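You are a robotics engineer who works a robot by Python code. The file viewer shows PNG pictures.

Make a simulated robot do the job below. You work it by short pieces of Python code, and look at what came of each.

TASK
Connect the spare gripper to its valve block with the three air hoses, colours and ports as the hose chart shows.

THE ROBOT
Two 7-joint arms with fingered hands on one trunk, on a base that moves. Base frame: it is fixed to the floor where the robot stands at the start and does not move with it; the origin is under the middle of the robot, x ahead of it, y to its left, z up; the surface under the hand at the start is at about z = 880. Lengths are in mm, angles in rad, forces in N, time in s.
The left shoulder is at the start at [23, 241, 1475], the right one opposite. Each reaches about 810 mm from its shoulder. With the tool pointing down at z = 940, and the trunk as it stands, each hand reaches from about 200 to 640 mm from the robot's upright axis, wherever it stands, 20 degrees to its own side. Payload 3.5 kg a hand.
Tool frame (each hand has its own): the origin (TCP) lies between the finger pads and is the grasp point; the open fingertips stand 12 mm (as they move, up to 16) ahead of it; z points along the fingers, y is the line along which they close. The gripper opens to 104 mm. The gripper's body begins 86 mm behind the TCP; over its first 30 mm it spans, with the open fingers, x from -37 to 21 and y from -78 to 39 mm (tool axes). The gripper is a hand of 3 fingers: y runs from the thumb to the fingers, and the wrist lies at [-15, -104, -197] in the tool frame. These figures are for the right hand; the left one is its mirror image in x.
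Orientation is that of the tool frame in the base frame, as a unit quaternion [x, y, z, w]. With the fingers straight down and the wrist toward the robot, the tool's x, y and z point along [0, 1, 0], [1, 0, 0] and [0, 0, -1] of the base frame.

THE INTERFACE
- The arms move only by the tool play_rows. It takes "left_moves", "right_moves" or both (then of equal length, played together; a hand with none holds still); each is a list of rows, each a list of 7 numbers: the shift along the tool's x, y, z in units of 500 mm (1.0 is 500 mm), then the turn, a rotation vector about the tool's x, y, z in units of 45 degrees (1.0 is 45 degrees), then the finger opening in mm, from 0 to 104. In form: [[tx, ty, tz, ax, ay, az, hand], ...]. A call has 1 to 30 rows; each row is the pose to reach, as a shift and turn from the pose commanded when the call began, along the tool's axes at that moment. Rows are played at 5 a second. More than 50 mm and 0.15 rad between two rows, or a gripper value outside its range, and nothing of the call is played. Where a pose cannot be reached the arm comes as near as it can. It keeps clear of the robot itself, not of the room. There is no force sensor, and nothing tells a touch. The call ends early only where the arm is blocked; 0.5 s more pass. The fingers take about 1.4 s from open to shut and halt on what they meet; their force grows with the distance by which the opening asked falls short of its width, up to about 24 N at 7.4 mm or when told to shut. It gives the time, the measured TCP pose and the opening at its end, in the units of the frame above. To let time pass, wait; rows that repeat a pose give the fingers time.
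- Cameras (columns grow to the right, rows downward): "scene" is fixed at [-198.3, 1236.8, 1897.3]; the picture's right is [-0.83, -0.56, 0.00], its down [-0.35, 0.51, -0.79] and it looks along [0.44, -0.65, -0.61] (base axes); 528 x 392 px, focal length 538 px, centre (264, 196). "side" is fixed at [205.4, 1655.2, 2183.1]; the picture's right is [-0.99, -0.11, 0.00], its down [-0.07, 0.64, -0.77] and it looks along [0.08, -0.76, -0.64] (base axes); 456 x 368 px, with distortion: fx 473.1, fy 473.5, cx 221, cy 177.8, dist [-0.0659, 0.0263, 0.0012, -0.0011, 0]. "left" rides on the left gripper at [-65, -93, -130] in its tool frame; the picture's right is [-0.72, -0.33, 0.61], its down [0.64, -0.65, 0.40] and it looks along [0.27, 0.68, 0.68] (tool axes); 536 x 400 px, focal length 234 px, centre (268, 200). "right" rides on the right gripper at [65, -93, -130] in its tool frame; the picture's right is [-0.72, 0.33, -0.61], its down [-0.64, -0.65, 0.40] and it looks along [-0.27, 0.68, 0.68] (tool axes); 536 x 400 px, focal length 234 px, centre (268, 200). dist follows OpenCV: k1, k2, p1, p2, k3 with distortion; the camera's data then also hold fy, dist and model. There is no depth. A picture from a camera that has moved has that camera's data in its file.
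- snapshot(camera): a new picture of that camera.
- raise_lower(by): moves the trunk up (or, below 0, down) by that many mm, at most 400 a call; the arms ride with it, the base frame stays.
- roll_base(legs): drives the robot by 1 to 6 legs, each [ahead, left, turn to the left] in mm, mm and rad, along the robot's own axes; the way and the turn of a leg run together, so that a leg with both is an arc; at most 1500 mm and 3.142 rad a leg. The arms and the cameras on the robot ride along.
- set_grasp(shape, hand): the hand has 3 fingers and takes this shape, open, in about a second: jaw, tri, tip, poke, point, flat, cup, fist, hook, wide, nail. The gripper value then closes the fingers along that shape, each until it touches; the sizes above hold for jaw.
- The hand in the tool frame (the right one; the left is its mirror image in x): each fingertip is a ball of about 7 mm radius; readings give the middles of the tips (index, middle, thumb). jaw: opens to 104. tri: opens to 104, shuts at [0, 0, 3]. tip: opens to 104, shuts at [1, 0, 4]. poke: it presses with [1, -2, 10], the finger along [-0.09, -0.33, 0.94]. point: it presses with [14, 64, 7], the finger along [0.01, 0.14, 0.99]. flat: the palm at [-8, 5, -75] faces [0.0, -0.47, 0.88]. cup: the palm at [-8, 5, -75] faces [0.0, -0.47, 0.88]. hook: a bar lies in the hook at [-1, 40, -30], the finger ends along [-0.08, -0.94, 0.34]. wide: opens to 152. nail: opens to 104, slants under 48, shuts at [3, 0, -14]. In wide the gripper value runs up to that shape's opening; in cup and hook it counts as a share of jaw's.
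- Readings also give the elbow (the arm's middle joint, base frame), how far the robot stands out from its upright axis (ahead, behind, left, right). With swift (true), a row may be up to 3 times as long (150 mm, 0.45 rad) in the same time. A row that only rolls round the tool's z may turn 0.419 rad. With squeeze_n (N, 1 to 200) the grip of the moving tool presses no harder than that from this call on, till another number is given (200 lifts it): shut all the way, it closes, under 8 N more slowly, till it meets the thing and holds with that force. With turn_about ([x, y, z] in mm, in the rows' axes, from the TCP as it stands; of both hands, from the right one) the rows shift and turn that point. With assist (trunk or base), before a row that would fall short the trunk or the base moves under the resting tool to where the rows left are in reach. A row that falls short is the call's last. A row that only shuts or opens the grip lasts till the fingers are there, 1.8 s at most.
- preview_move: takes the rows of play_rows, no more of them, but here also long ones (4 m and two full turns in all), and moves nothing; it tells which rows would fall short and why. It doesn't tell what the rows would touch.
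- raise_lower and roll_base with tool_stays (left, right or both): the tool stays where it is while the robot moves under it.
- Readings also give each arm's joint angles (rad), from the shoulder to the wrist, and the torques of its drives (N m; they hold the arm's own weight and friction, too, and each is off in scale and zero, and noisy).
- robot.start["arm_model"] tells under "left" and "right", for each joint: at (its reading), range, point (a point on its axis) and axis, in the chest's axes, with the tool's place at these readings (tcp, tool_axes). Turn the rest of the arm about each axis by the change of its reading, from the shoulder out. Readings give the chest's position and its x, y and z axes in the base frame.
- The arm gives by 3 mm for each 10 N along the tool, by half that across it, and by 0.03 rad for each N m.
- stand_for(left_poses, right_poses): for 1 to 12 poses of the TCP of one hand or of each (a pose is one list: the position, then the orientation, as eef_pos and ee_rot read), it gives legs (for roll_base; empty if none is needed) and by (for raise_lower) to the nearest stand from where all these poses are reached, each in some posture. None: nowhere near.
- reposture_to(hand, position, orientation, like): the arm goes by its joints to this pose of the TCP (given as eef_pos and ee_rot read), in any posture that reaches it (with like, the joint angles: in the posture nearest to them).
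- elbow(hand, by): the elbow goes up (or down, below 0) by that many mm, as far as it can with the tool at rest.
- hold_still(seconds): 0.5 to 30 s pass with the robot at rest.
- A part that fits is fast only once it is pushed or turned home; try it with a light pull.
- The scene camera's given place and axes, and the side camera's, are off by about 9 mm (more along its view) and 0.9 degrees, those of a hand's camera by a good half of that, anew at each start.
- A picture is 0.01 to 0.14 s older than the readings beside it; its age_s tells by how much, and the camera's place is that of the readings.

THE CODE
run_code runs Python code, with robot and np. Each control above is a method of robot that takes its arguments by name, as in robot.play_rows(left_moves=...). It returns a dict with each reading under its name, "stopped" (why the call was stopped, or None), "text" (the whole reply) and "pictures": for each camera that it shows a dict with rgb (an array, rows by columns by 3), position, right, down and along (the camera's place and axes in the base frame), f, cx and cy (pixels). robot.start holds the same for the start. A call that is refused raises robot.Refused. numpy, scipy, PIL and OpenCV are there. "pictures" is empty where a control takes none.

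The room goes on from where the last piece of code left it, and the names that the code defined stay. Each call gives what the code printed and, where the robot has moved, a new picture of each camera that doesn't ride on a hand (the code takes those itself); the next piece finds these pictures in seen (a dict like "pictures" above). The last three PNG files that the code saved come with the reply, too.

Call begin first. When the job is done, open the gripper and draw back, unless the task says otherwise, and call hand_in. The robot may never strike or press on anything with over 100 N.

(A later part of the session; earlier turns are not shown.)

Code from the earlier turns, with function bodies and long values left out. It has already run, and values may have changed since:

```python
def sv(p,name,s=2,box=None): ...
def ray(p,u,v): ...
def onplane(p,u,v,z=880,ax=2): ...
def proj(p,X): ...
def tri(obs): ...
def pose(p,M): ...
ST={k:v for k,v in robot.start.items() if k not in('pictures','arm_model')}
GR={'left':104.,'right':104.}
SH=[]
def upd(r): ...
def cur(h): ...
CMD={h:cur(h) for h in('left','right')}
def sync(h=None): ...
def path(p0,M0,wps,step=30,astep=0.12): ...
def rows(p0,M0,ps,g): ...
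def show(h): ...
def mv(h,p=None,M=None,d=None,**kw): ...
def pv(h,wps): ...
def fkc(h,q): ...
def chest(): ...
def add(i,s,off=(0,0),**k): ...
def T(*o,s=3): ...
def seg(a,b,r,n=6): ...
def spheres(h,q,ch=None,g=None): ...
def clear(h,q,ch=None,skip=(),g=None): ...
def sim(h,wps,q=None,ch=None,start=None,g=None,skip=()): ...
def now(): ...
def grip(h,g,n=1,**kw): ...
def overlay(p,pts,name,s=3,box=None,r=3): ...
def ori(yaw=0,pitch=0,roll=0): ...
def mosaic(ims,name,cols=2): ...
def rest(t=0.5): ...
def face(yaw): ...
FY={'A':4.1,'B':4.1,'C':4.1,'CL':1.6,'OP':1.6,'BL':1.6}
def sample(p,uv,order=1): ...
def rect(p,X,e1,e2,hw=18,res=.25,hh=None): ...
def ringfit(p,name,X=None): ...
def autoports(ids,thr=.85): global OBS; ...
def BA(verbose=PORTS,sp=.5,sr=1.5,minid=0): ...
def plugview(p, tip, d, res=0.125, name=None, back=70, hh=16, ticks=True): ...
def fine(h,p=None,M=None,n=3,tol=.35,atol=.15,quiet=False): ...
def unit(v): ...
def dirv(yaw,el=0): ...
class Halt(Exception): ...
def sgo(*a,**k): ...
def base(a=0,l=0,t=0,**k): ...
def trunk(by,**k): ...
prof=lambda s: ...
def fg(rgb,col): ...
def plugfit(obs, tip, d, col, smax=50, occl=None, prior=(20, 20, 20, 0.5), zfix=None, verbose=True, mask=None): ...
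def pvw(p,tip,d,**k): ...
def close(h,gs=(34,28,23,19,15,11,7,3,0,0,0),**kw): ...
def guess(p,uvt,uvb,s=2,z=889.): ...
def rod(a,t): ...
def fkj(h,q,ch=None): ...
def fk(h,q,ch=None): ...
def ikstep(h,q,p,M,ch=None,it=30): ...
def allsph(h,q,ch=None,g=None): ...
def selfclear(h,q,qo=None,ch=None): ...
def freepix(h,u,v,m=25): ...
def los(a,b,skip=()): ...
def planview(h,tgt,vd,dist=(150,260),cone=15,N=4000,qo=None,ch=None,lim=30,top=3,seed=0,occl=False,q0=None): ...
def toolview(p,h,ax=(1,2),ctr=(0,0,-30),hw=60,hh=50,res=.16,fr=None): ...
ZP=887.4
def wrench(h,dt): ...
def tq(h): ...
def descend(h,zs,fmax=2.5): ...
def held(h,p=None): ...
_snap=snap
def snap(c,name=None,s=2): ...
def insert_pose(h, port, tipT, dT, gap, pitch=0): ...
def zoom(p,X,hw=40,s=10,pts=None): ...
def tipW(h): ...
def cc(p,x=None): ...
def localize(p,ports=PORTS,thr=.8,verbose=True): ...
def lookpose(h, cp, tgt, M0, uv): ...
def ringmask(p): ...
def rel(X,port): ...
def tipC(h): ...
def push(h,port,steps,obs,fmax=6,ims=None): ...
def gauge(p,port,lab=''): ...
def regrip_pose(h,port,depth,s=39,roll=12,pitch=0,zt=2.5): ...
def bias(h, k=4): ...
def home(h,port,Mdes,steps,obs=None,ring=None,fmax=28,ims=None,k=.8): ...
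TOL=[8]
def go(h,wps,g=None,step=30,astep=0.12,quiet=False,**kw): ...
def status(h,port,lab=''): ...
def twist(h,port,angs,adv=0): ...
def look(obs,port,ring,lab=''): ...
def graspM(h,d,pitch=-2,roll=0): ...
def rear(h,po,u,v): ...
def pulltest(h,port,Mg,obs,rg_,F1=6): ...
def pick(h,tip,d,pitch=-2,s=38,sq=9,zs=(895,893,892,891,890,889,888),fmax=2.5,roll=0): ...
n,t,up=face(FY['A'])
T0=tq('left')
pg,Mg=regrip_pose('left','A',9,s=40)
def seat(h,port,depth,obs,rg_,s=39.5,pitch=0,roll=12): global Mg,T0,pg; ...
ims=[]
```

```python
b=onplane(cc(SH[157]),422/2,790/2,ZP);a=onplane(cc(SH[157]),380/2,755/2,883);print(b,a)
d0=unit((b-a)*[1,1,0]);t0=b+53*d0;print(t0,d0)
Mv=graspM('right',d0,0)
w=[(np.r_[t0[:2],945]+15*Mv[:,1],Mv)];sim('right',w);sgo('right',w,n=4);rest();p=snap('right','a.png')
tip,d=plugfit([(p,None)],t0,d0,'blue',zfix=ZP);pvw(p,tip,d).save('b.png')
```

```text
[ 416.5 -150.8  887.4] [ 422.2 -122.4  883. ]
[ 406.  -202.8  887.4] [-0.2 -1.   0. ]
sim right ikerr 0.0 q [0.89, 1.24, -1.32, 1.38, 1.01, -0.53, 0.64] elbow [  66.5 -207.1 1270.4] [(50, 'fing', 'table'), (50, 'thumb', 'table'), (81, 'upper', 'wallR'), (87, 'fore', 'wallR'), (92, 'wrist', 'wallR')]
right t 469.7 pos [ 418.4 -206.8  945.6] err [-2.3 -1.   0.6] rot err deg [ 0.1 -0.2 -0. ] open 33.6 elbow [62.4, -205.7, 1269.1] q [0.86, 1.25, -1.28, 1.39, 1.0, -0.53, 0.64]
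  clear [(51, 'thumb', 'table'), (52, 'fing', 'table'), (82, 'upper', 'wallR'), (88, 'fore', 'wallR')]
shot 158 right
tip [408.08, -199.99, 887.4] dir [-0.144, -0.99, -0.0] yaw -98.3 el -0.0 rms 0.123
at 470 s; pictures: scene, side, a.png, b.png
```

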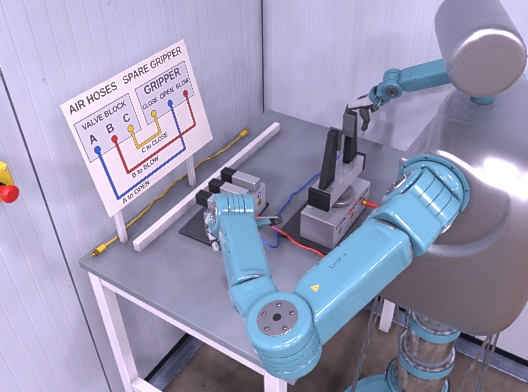

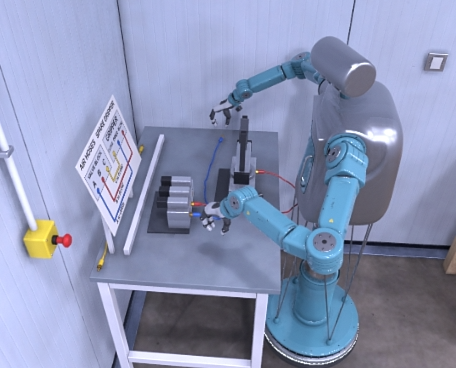

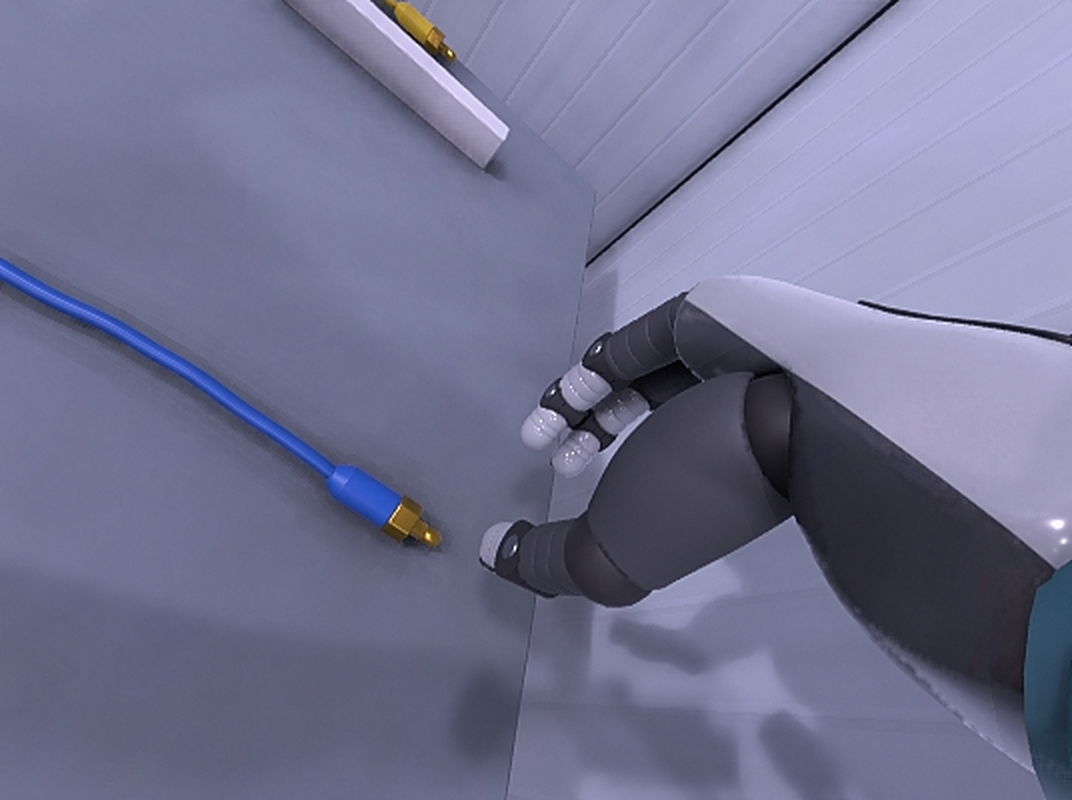

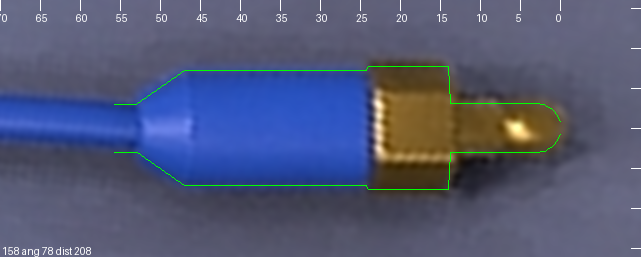

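```python
def pick(h,tip,d,pitch=-1,s=38,sq=9,zs=(895,893,892,891,890,889,888),fmax=2.5,roll=0):
    Mg=graspM(h,d,pitch,roll);G=tip-s*d
    sgo(h,[([G[0],G[1],925],Mg),([G[0],G[1],907],Mg)],n=4,step=10,lim=12);bias(h);grip(h,26,n=4);mv(h,[G[0],G[1],899],step=5,quiet=True)
    descend(h,zs,fmax=fmax);mv(h,d=[0,0,-.7],quiet=True)
    ims=[held(h)]
    grip(h,0,squeeze_n=sq);rest();ims.append(held(h))
    mv(h,d=[0,0,15],step=4,quiet=True);rest(1);ims.append(held(h));mosaic(ims,'a.png',3)
pick('right',tip,d,s=37)
```

```text
right t 472.3 pos [ 410.5 -162.7  908.5] err [-2.9  0.7  1.5] rot err deg [ 0.2  0.3 -0.1] open 33.6 elbow [68.5, -199.4, 1253.9] q [0.81, 1.2, -1.33, 1.44, 0.77, -0.48, 0.86]
  clear [(13, 'thumb', 'table'), (14, 'fing', 'table'), (88, 'palm', 'table'), (90, 'upper', 'wallR')]
bias [-2.3 -0.3  1.2] [0.3 0.2 0.3]
right opening 23.9 [[5.9, 20.2, 4.0], [-11.0, 20.2, 4.1], [-0.4, -20.1, 3.5]]
895 [413.7, -163.4, 894.7] F [-0. -0. -0.]
893 [413.9, -162.3, 892.6] F [ 0.2 -0.3 -0.7]
892 [413.7, -162.3, 892.4] F [ 1.3  0.1 -0.9]
891 [413.4, -162.5, 892.9] F [-1.6  0.3  2.4]
890 [413.6, -162.0, 892.7] F [-0.2 -0.   3.4]
shot 159 right
27.7 [[5.9, 20.2, 4.0], [-11.0, 20.2, 4.1], [0.3, -21.3, 2.2]]
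right opening 6.8 [[5.4, 9.9, 3.5], [-11.3, 7.6, 4.0], [0.9, -17.6, 2.7]]
shot 160 right
6.6 [[5.4, 9.9, 3.5], [-11.3, 7.6, 4.0], [0.9, -17.6, 2.7]]
shot 161 right
6.5 [[5.4, 9.9, 3.5], [-11.3, 7.6, 4.0], [-0.1, -15.3, 3.3]]
at 484 s; pictures: scene, side, a.png
```

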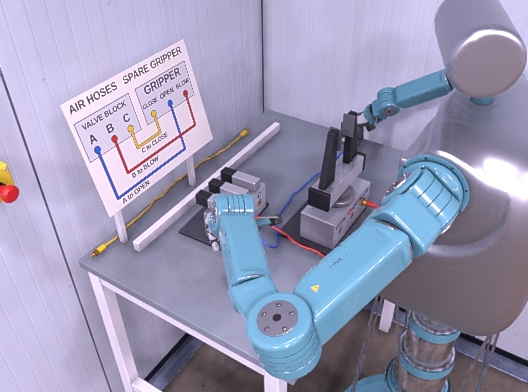

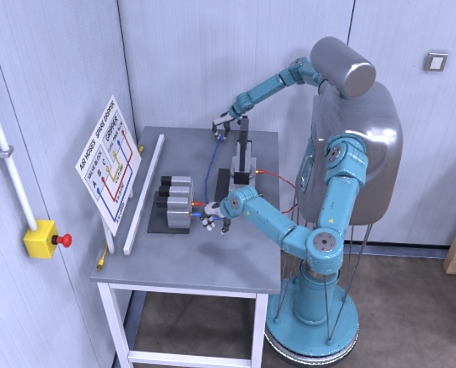

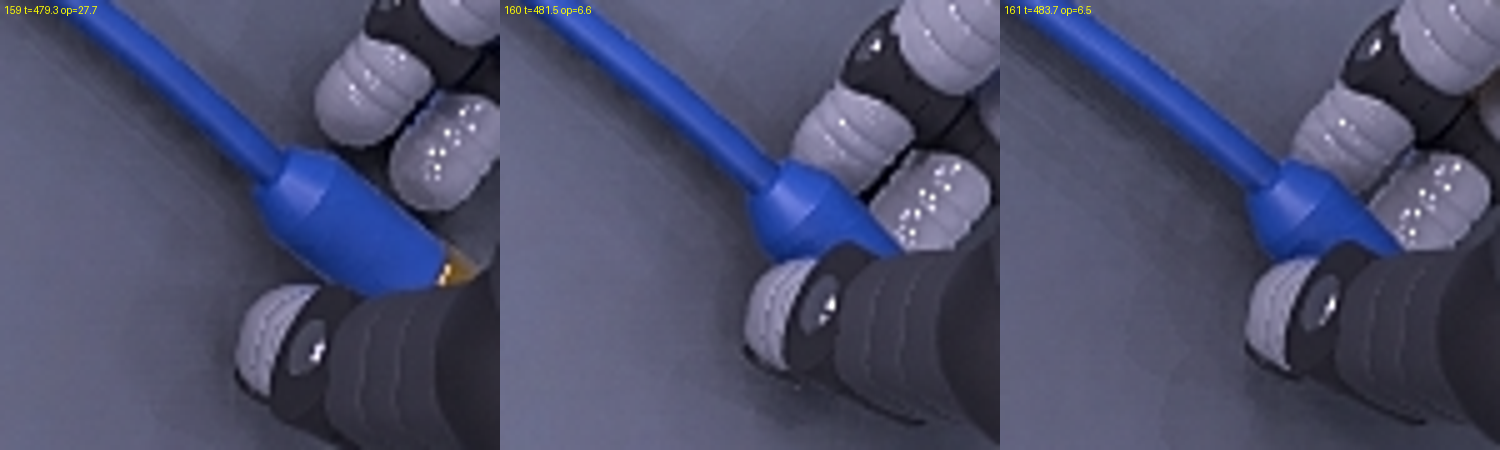

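```python
sgo('left',[([330,730,1100],ori(-50,-15,0))],n=8)
W1=[([440,-120,960],ori(5,0,-10)),([470,-50,1080],ori(30,0,-25)),([490,20,1200],ori(55,0,-40)),([490,80,1290],ori(75,0,-50))]
W2=[([480,240,1295],ori(88,0,-55)),([440,400,1290],ori(92,0,-55))]
q=sim('right',W1,g=10);q=sim('right',W2,q=q,start=(np.array(W1[-1][0],float),W1[-1][1]),g=10);print(selfclear('right',q))
r=pv('right',path(*CMD['right'],W1+W2,60,.3))
```

```text
left t 485.4 pos [ 331.6  728.7 1101. ] err [ 1.6 -1.3  1. ] rot err deg [-0.3 -0.3 -0.2] open 31.2 elbow [-19.1, 854.1, 1359.3] q [0.57, 1.66, -0.87, 1.73, 2.57, -0.74, -1.37]
  clear [(208, 'thumb', 'table'), (213, 'fing', 'table'), (284, 'palm', 'table'), (309, 'cam', 'table')]
sim right ikerr 0.0 q [1.58, 1.05, -1.24, 1.96, 1.23, -0.91, -0.6] elbow [ 141.7 -179.1 1348.8] [(23, 'fing', 'table'), (23, 'thumb', 'table'), (72, 'cam', 'gfing'), (82, 'cam', 'grail'), (91, 'upper', 'wallR')]
sim right ikerr 0.0 q [1.61, 0.26, -1.34, 1.84, 0.8, -1.05, -0.22] elbow [ 267.    18.7 1351.7] [(71, 'cam', 'gfing'), (105, 'fore', 'gfing'), (110, 'upper', 'gfing'), (118, 'upper', 'wallR'), (124, 'fore', 'wallR')]
(302, 134)
every row is in reach
right fingertips at the last pose, as now bent (base frame): [[439.0, 410.0, 1284.0], [449.0, 407.0, 1298.0], [442.0, 384.0, 1289.0]]
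at 485 s; pictures: scene, side
```

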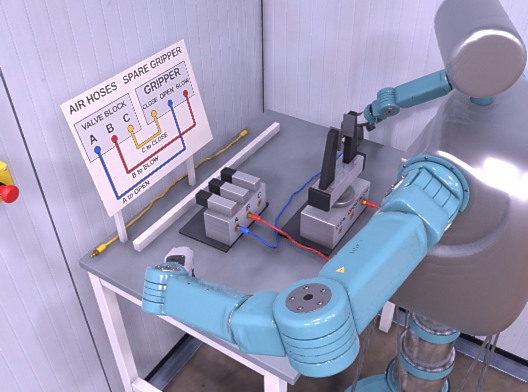

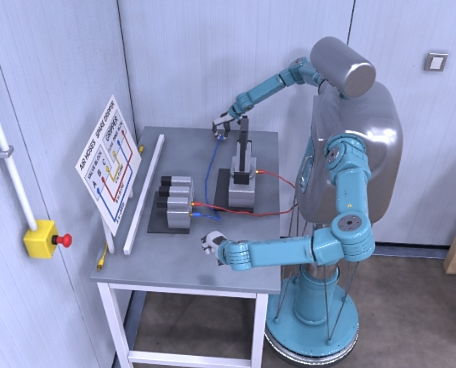

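```python
ims=[]
sgo('right',[([440,-110,960],ori(5,0,-10)),([470,-30,1080],ori(30,0,-25))],n=5,step=20);ims.append(held('right'))
sgo('right',[([495,50,1200],ori(55,0,-42)),([495,120,1275],ori(75,0,-50))],n=5,step=20);ims.append(held('right'))
mosaic(ims,'a.png')
def views(name='b.png',b1=(190,60,440,300),b2=(130,40,380,280)):
    ps=_snap('scene');pd=_snap('side');mosaic([overlay(ps,[],None,s=3.2,box=b1),overlay(pd,[],None,s=3.2,box=b2)],name)
views()
```

```text
right t 489.6 pos [ 469.7  -29.  1079.6] err [-0.3  1.  -0.4] rot err deg [-0.3 -0.   0.1] open 6.7 elbow [119.2, -187.3, 1290.6] q [1.21, 1.1, -1.33, 1.85, 0.78, -0.97, 0.26]
  clear [(67, 'cam', 'gfing'), (94, 'cam', 'grail'), (98, 'fore', 'gfing'), (100, 'wrist', 'gfing')]
shot 162 right
6.7 [[5.7, 9.0, 4.0], [-10.2, 7.4, 4.3], [-0.1, -15.3, 3.3]]
right t 494.2 pos [ 494.   120.5 1276.2] err [-1.   0.5  1.2] rot err deg [ 0.  -0.3 -0.1] open 6.0 elbow [164.5, -160.6, 1344.6] q [1.56, 0.95, -1.26, 1.97, 1.09, -0.93, -0.47]
  clear [(80, 'cam', 'gfing'), (130, 'upper', 'wallR'), (136, 'fore', 'wallR'), (138, 'wrist', 'gfing')]
shot 163 right
6.0 [[5.7, 9.0, 4.0], [-10.2, 7.4, 4.3], [-0.3, -16.3, 3.4]]
shot 164 scene
shot 165 side
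at 494 s; pictures: scene, side, a.png, b.png
```

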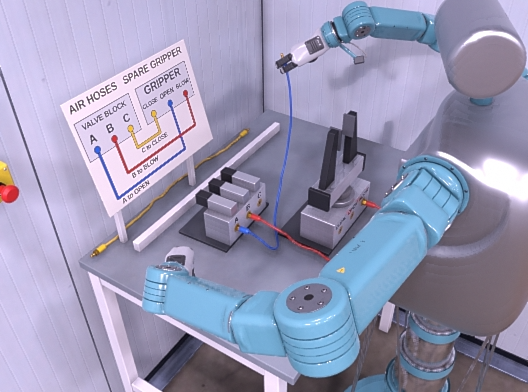

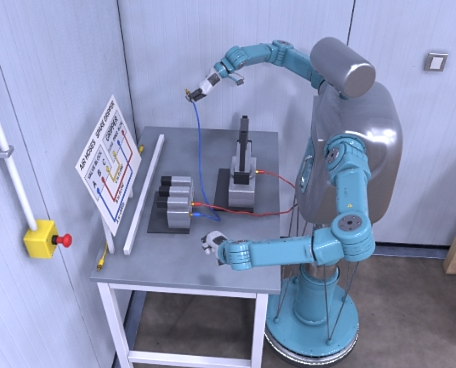

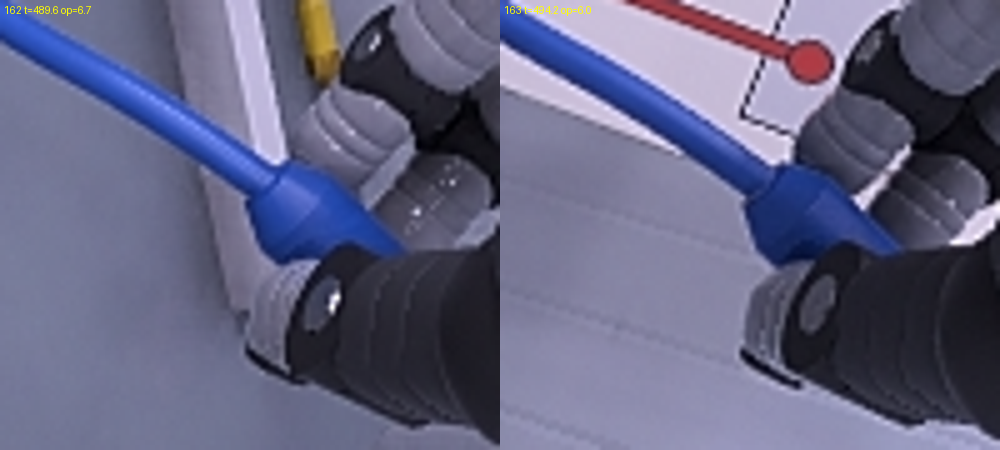

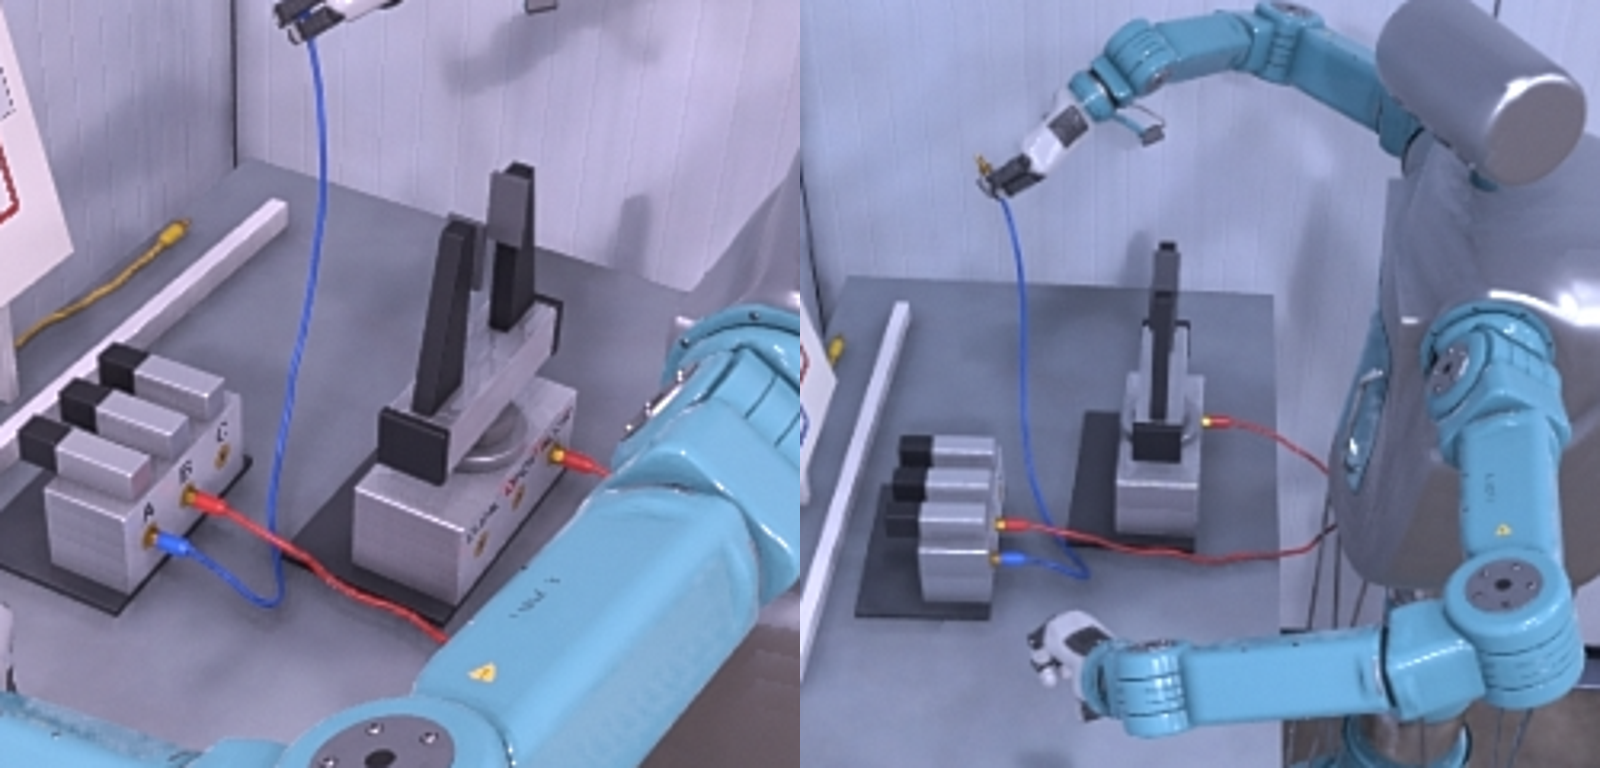

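```python
sgo('right',[([480,260,1330],ori(85,0,-55)),([420,420,1345],ori(90,0,-58))],n=5,step=20);a=held('right')
views('a.png',b1=(150,20,400,280),b2=(130,20,380,280))
base(-200);b=held('right');views('b.png',b1=(190,40,440,300),b2=(130,20,380,280));mosaic([a,b],'c.png')
```

```text
right t 499.5 pos [ 419.3  420.6 1344.7] err [-0.7  0.6 -0.3] rot err deg [ 0.1 -0.2 -0.1] open 5.9 elbow [267.5, 42.3, 1392.0] q [1.77, 0.17, -1.32, 1.83, 0.83, -1.16, -0.13]
  clear [(135, 'upper', 'gfing'), (137, 'cam', 'gfing'), (142, 'fore', 'gfing'), (199, 'wrist', 'gfing')]
shot 166 right
5.9 [[5.7, 9.0, 4.0], [-10.2, 7.4, 4.3], [-0.3, -16.3, 3.4]]
shot 167 scene
shot 168 side
left [ 133.5  730.2 1100.6] elbow [-214.3, 852.5, 1354.3] [(208, 'thumb', 'table'), (212, 'fing', 'table'), (284, 'palm', 'table')]
right [ 219.2  419.3 1345.4] elbow [66.8, 43.4, 1395.1] [(200, 'thumb', 'gfing'), (210, 'fing', 'gfing'), (223, 'upper', 'gfing')]
base [-264.9, 311.9, -0.005] chest [-250.1, 310.7, 1342.4] out [507.0, 240.0, 614.0, 324.0]
shot 169 right
5.6 [[5.7, 9.0, 4.0], [-10.2, 7.4, 4.3], [-0.3, -16.3, 3.4]]
shot 170 scene
shot 171 side
at 502 s; pictures: scene, side, a.png, b.png, c.png
```

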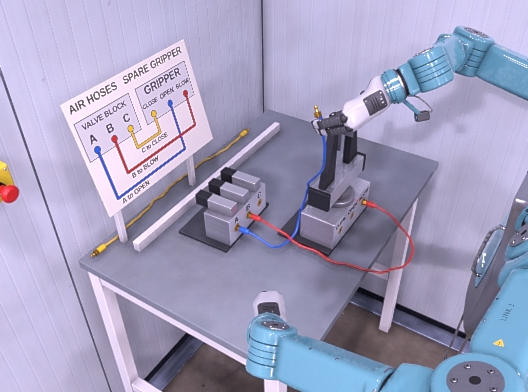

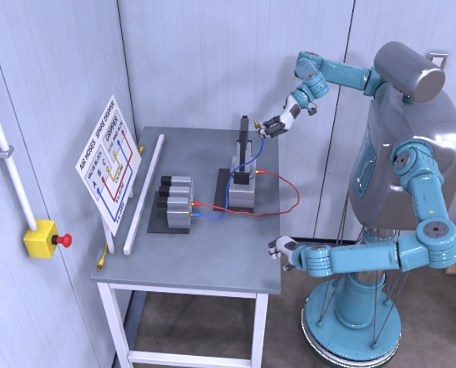

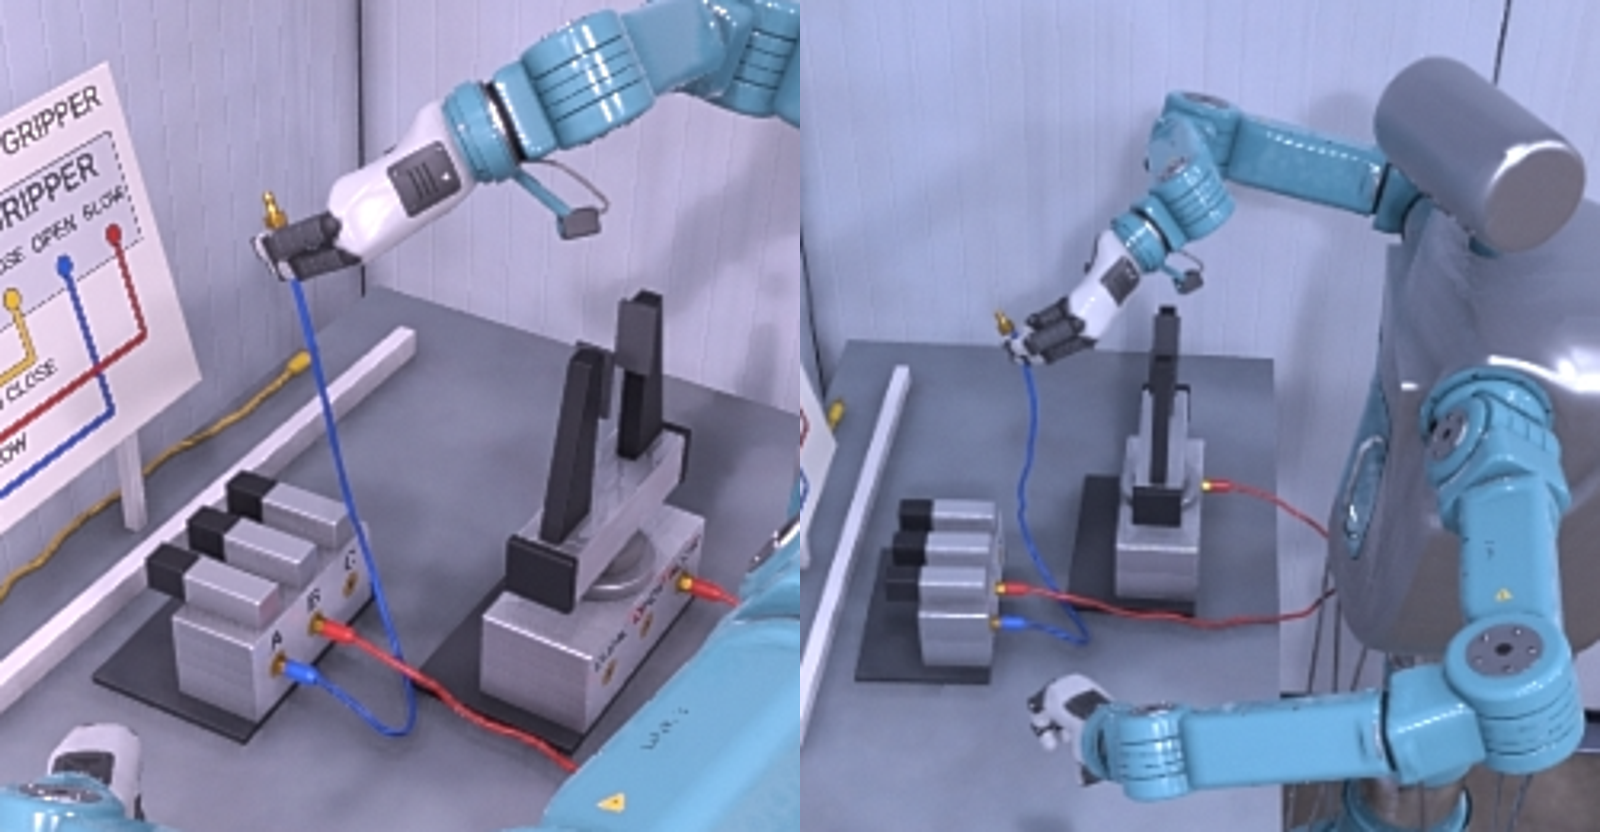

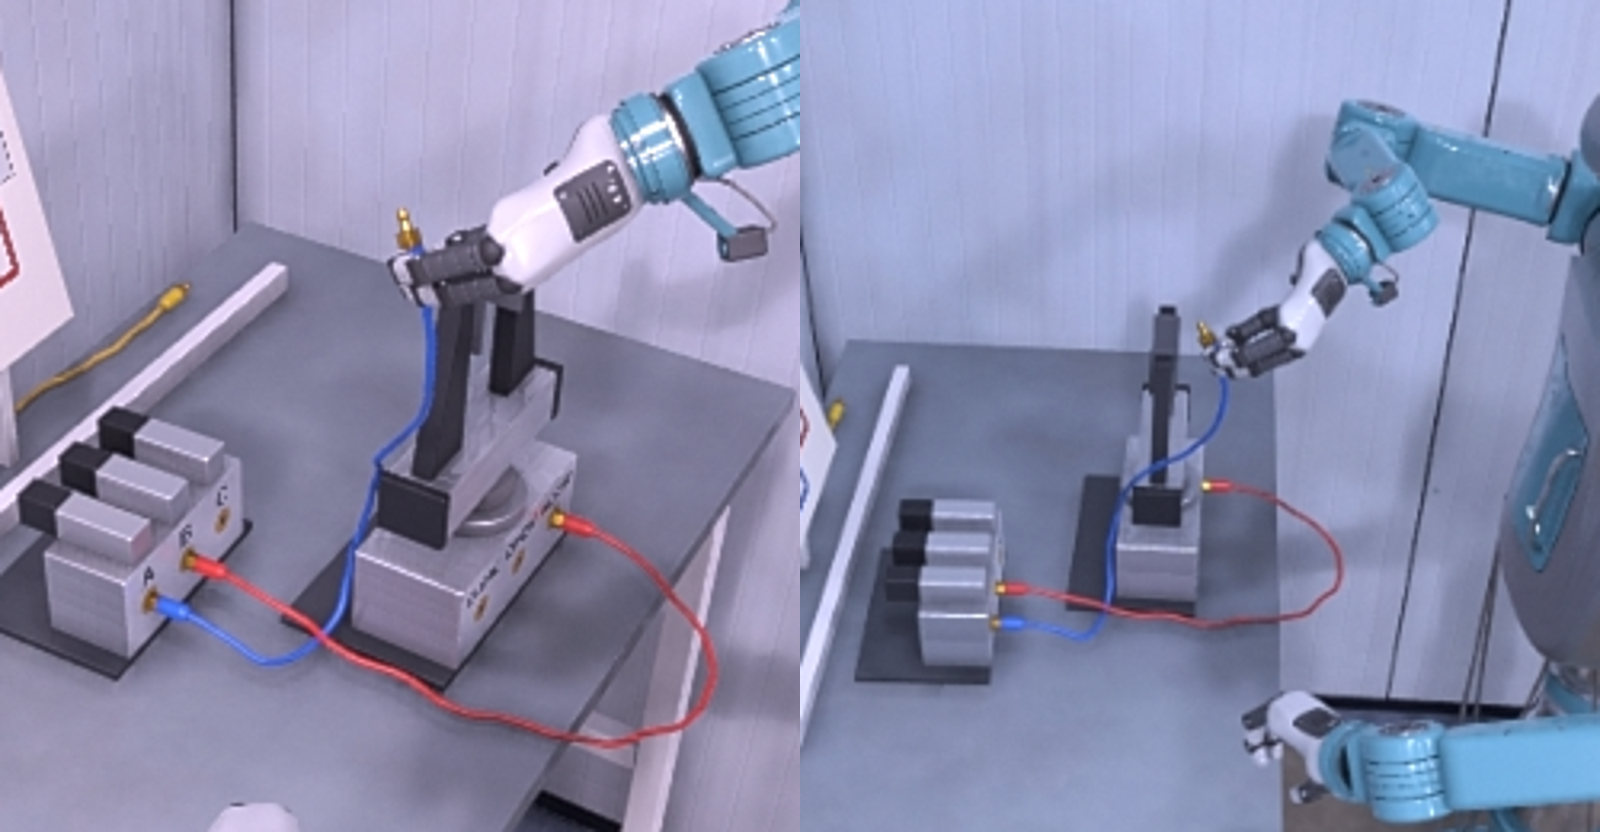

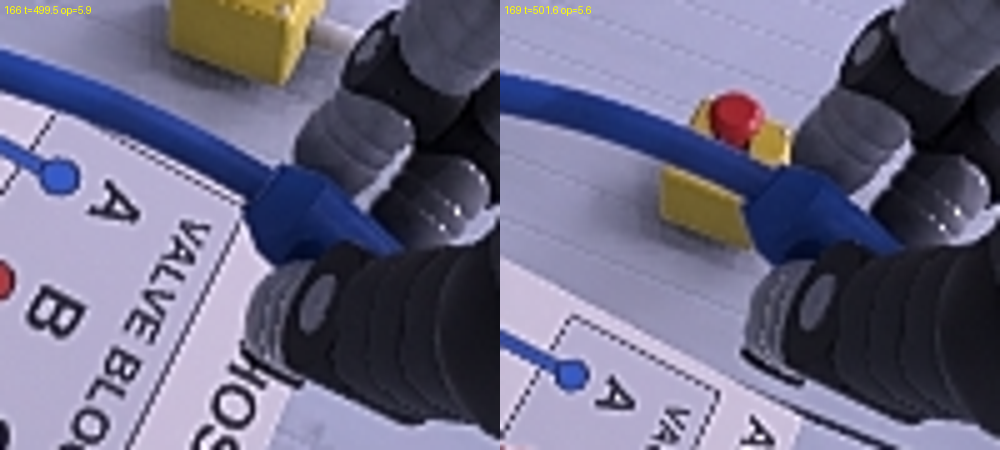

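```python
sgo('left',[([110,800,1100],ori(-40,-15,0))],n=8)
w=[([225,530,1280],ori(92,0,-55))];sim('right',w);sgo('right',w,n=5,step=15);print(selfclear('right',ST['right_joint angles']))
held('right').save('c.png');views('b.png',b1=(190,60,440,320),b2=(130,40,380,300))
```

```text
left t 502.9 pos [ 109.8  798.2 1098.1] err [-0.2 -1.8 -1.9] rot err deg [-0.  -0.1 -0.1] open 31.2 elbow [-244.3, 852.2, 1381.2] q [0.65, 1.81, -1.07, 1.67, 2.82, -0.71, -1.54]
  clear [(231, 'fing', 'table'), (238, 'thumb', 'table'), (305, 'palm', 'table'), (356, 'cam', 'table')]
sim right ikerr 0.0 q [1.69, -0.15, -1.42, 1.47, 0.73, -1.04, -0.13] elbow [  63.8  143.9 1362.3] [(198, 'upper', 'gfing'), (204, 'fore', 'gfing'), (209, 'thumb', 'gfing'), (220, 'fing', 'gfing'), (227, 'cam', 'gfing')]
right t 505.9 pos [ 226.6  530.3 1280.2] err [1.6 0.3 0.2] rot err deg [0.1 0.1 0.1] open 5.6 elbow [59.6, 141.5, 1386.9] q [1.75, -0.14, -1.51, 1.46, 0.77, -0.96, -0.05]
  clear [(214, 'upper', 'gfing'), (220, 'fore', 'gfing'), (248, 'cam', 'gfing'), (261, 'wrist', 'gfing')]
(241, 72)
shot 172 right
5.6 [[5.7, 9.0, 4.0], [-10.2, 7.4, 4.3], [-0.3, -16.3, 3.4]]
shot 173 scene
shot 174 side
at 506 s; pictures: scene, side, c.png, b.png
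```

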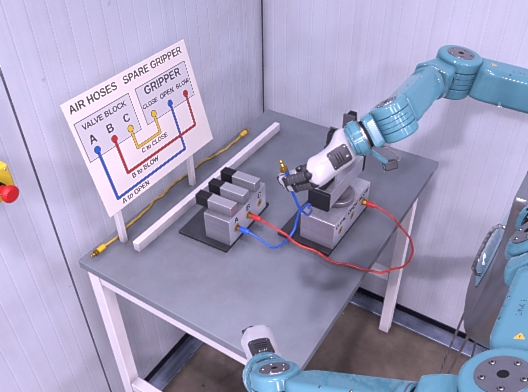

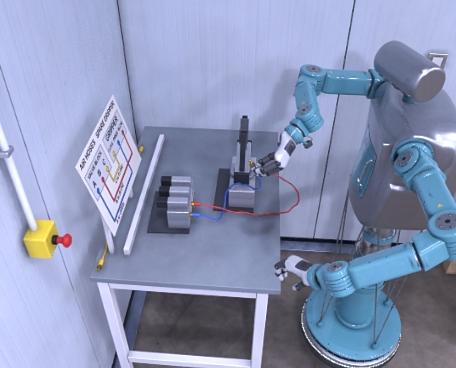

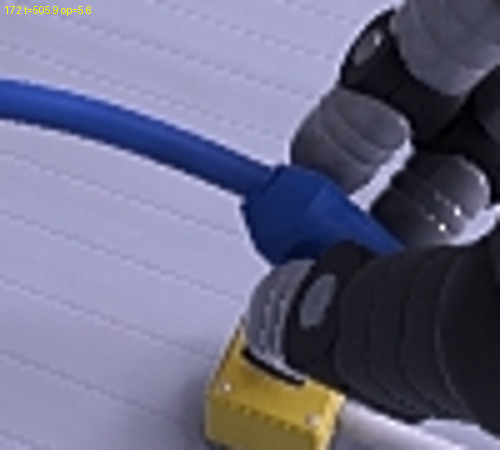

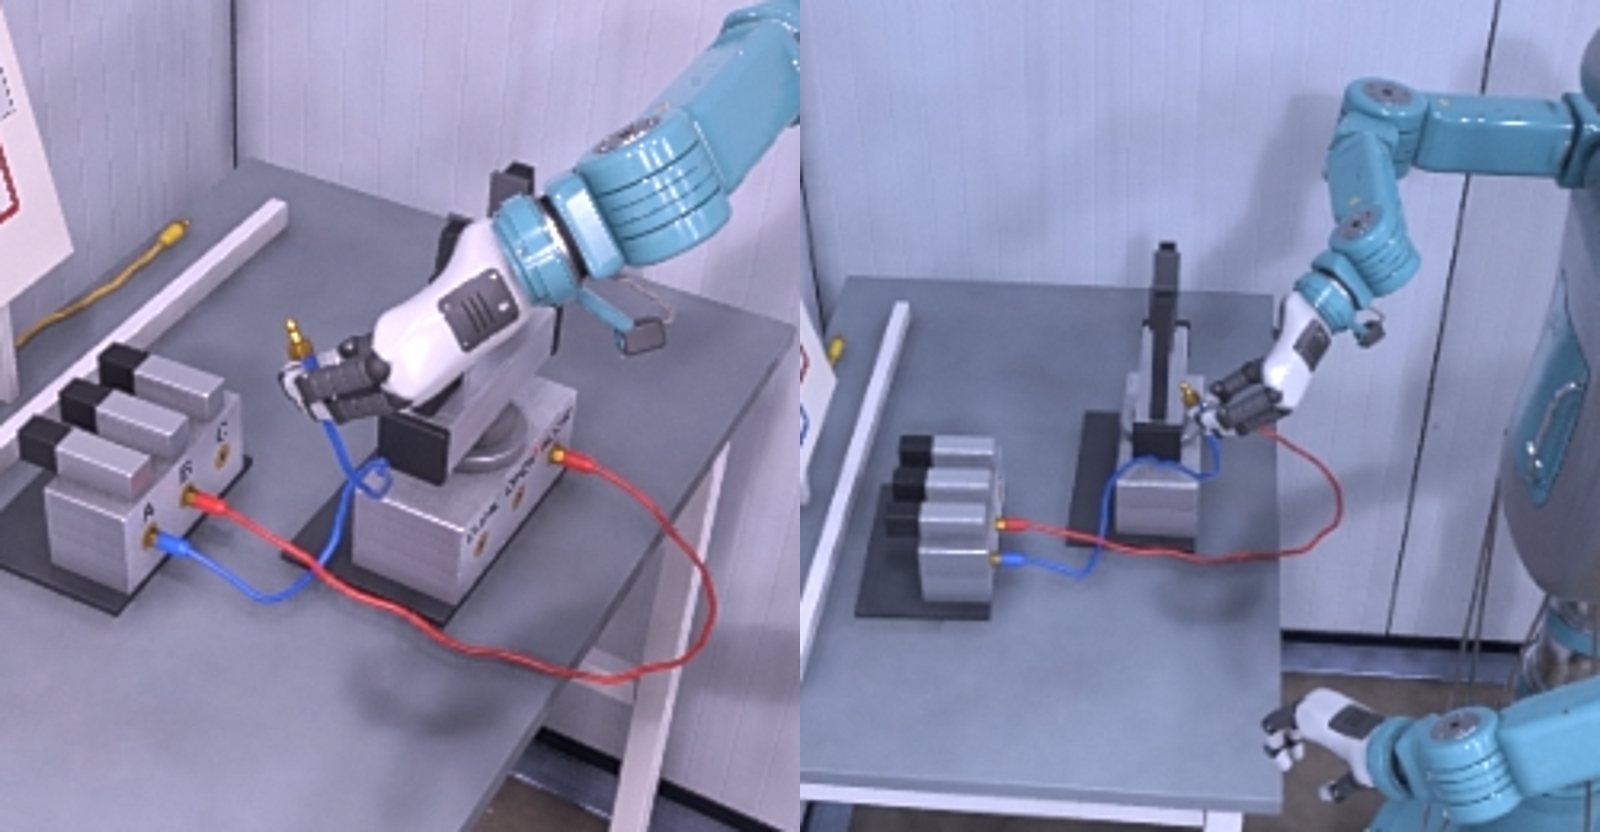

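```python
sgo('right',[([205,520,1190],ori(92,0,-50))],n=5,step=15)
base(-140);views('a.png',b1=(190,100,440,340),b2=(130,80,380,320))
held('right').save('c.png')
```

```text
right t 508.1 pos [ 206.3  521.6 1189.5] err [ 1.3  1.6 -0.5] rot err deg [ 0.2 -0.3  0.1] open 5.6 elbow [67.0, 134.3, 1331.4] q [1.58, -0.11, -1.59, 1.56, 0.62, -0.96, 0.06]
  clear [(180, 'upper', 'gfing'), (185, 'fore', 'gfing'), (226, 'wrist', 'gfing'), (241, 'cam', 'gfing')]
left [ -29.1  799.2 1098. ] elbow [-380.7, 851.6, 1383.5] [(266, 'fing', 'table'), (286, 'thumb', 'table'), (339, 'palm', 'table')]
right [  66.9  520.8 1189.1] elbow [-71.1, 130.8, 1332.6] [(297, 'fing', 'table'), (300, 'thumb', 'table'), (308, 'upper', 'gfing')]
base [-404.7, 311.2, -0.004] chest [-389.6, 310.6, 1343.9] out [493.0, 240.0, 658.0, 299.0]
shot 175 scene
shot 176 side
shot 177 right
5.6 [[5.7, 9.0, 4.0], [-10.2, 7.4, 4.3], [-0.3, -16.3, 3.4]]
at 510 s; pictures: scene, side, a.png, c.png
```

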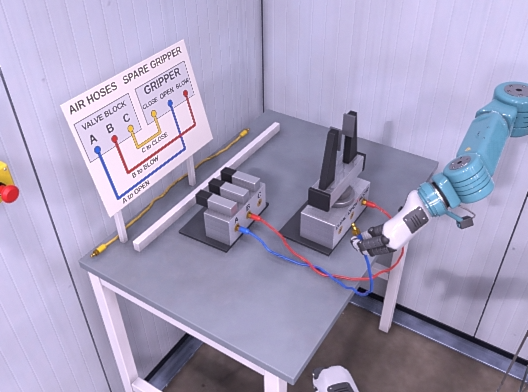

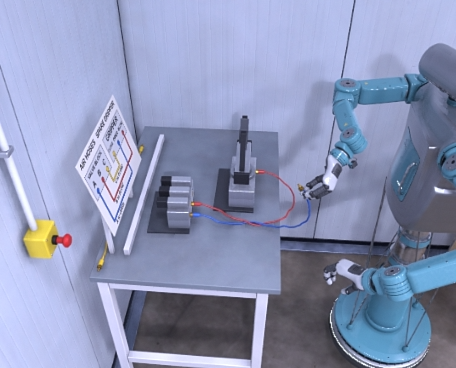

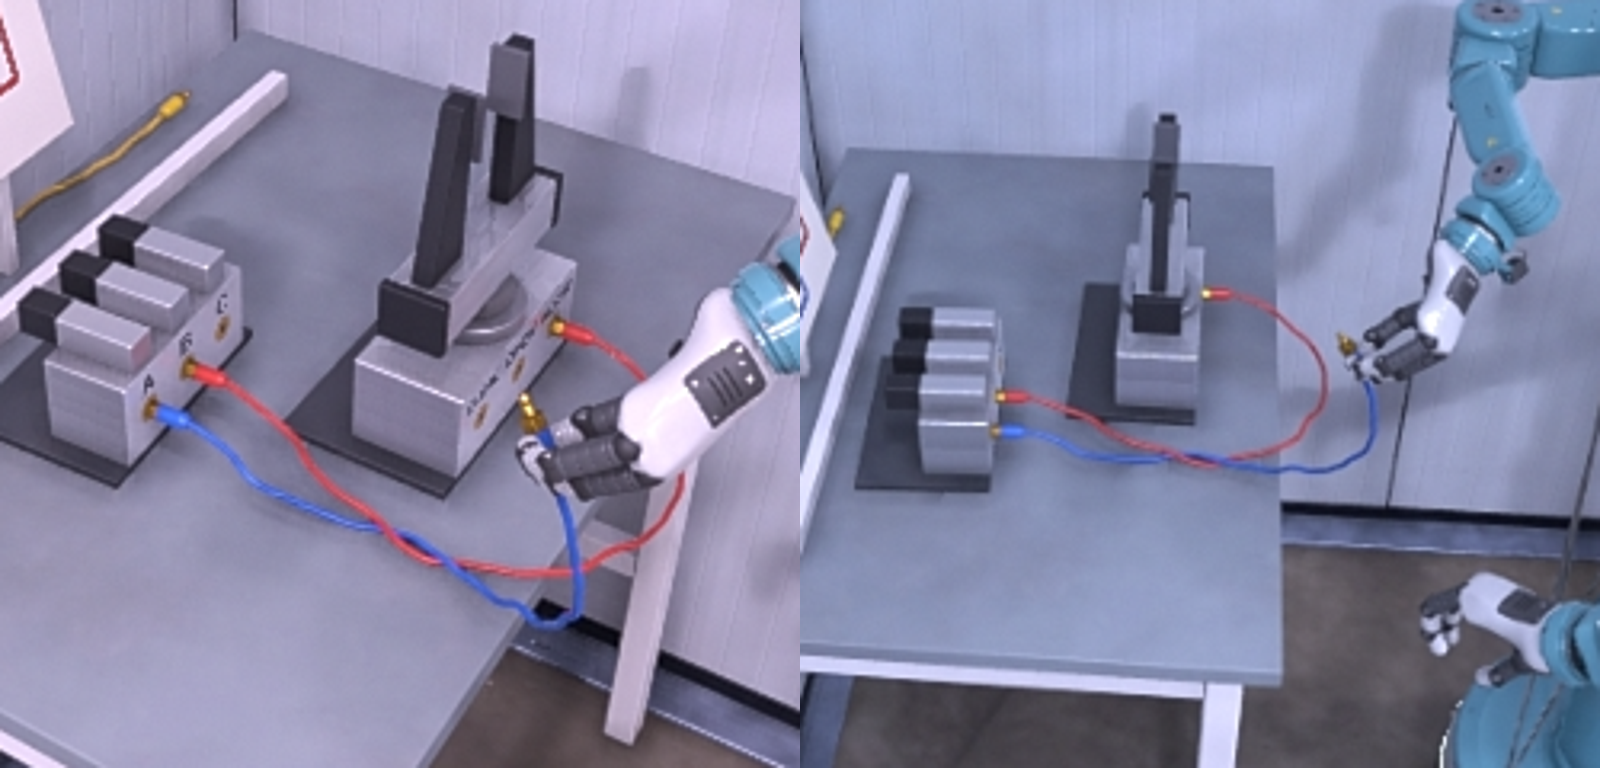

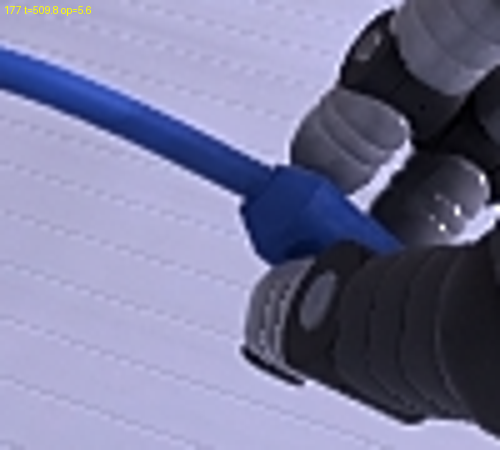

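```python
sgo('right',[([70,350,1110],ori(92,0,-30)),([90,230,1020],ori(91,0,-10))],n=5,step=18)
r=upd(robot.roll_base(legs=[[140,0,0]],tool_stays='right'));sync();now()
tipT,dT=np.array([-40,-4,3.5]),np.array([-1.,0,0]);n,t,up=face(FY['OP'])
pI,MI=insert_pose('right','OP',tipT,dT,25)
w=[([140,190,965],ori(91,0,-3)),(pI,MI)]
sim('right',w,g=10);sgo('right',w,n=5,step=12,lim=15);bias('right');held('right').save('c.png');views('a.png',b1=(190,100,440,340),b2=(130,80,380,320))
```

```text
right t 516.2 pos [  90.3  229.  1020.9] err [ 0.3 -1.   0.9] rot err deg [0. 0. 0.] open 5.6 elbow [-113.0, -72.4, 1271.0] q [1.35, 0.6, -1.59, 1.5, 1.74, -0.81, -0.91]
  clear [(127, 'fing', 'table'), (127, 'thumb', 'table'), (129, 'fing', 'gbody'), (138, 'thumb', 'gbody')]
left [ 109.8  798.9 1099.1] elbow [-240.6, 853.9, 1383.5] [(229, 'fing', 'table'), (235, 'thumb', 'table'), (303, 'palm', 'table')]
right [  89.9  228.4 1018.6] elbow [-14.9, -135.1, 1277.4] [(128, 'fing', 'table'), (128, 'thumb', 'table'), (132, 'fing', 'gbody')]
base [-265.5, 308.0, -0.003] chest [-250.5, 310.2, 1346.1] out [426.0, 240.0, 658.0, 508.0]
sim right ikerr 0.0 q [1.21, 0.67, -1.67, 1.46, 1.89, -0.78, -1.09] elbow [  -0.1  -96.9 1242. ] [(29, 'wrist', 'grail'), (37, 'wrist', 'gfing'), (38, 'fing', 'table'), (38, 'thumb', 'table'), (40, 'fore', 'gfing')]
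right t 523.2 pos [169.9 181.6 933.3] err [-0.6 -0.6  0.1] rot err deg [-0.1  0.3 -0.2] open 5.6 elbow [1.8, -100.9, 1238.8] q [1.2, 0.68, -1.66, 1.47, 1.88, -0.79, -1.08]
  clear [(29, 'wrist', 'grail'), (36, 'wrist', 'gfing'), (39, 'fing', 'table'), (39, 'thumb', 'table')]
bias [-1.1 -1.  -0.5] [0.7 0.3 0.7]
shot 178 right
5.6 [[5.7, 9.0, 4.0], [-10.2, 7.4, 4.3], [-0.8, -16.1, 3.9]]
shot 179 scene
shot 180 side
at 525 s; pictures: scene, side, c.png, a.png
```

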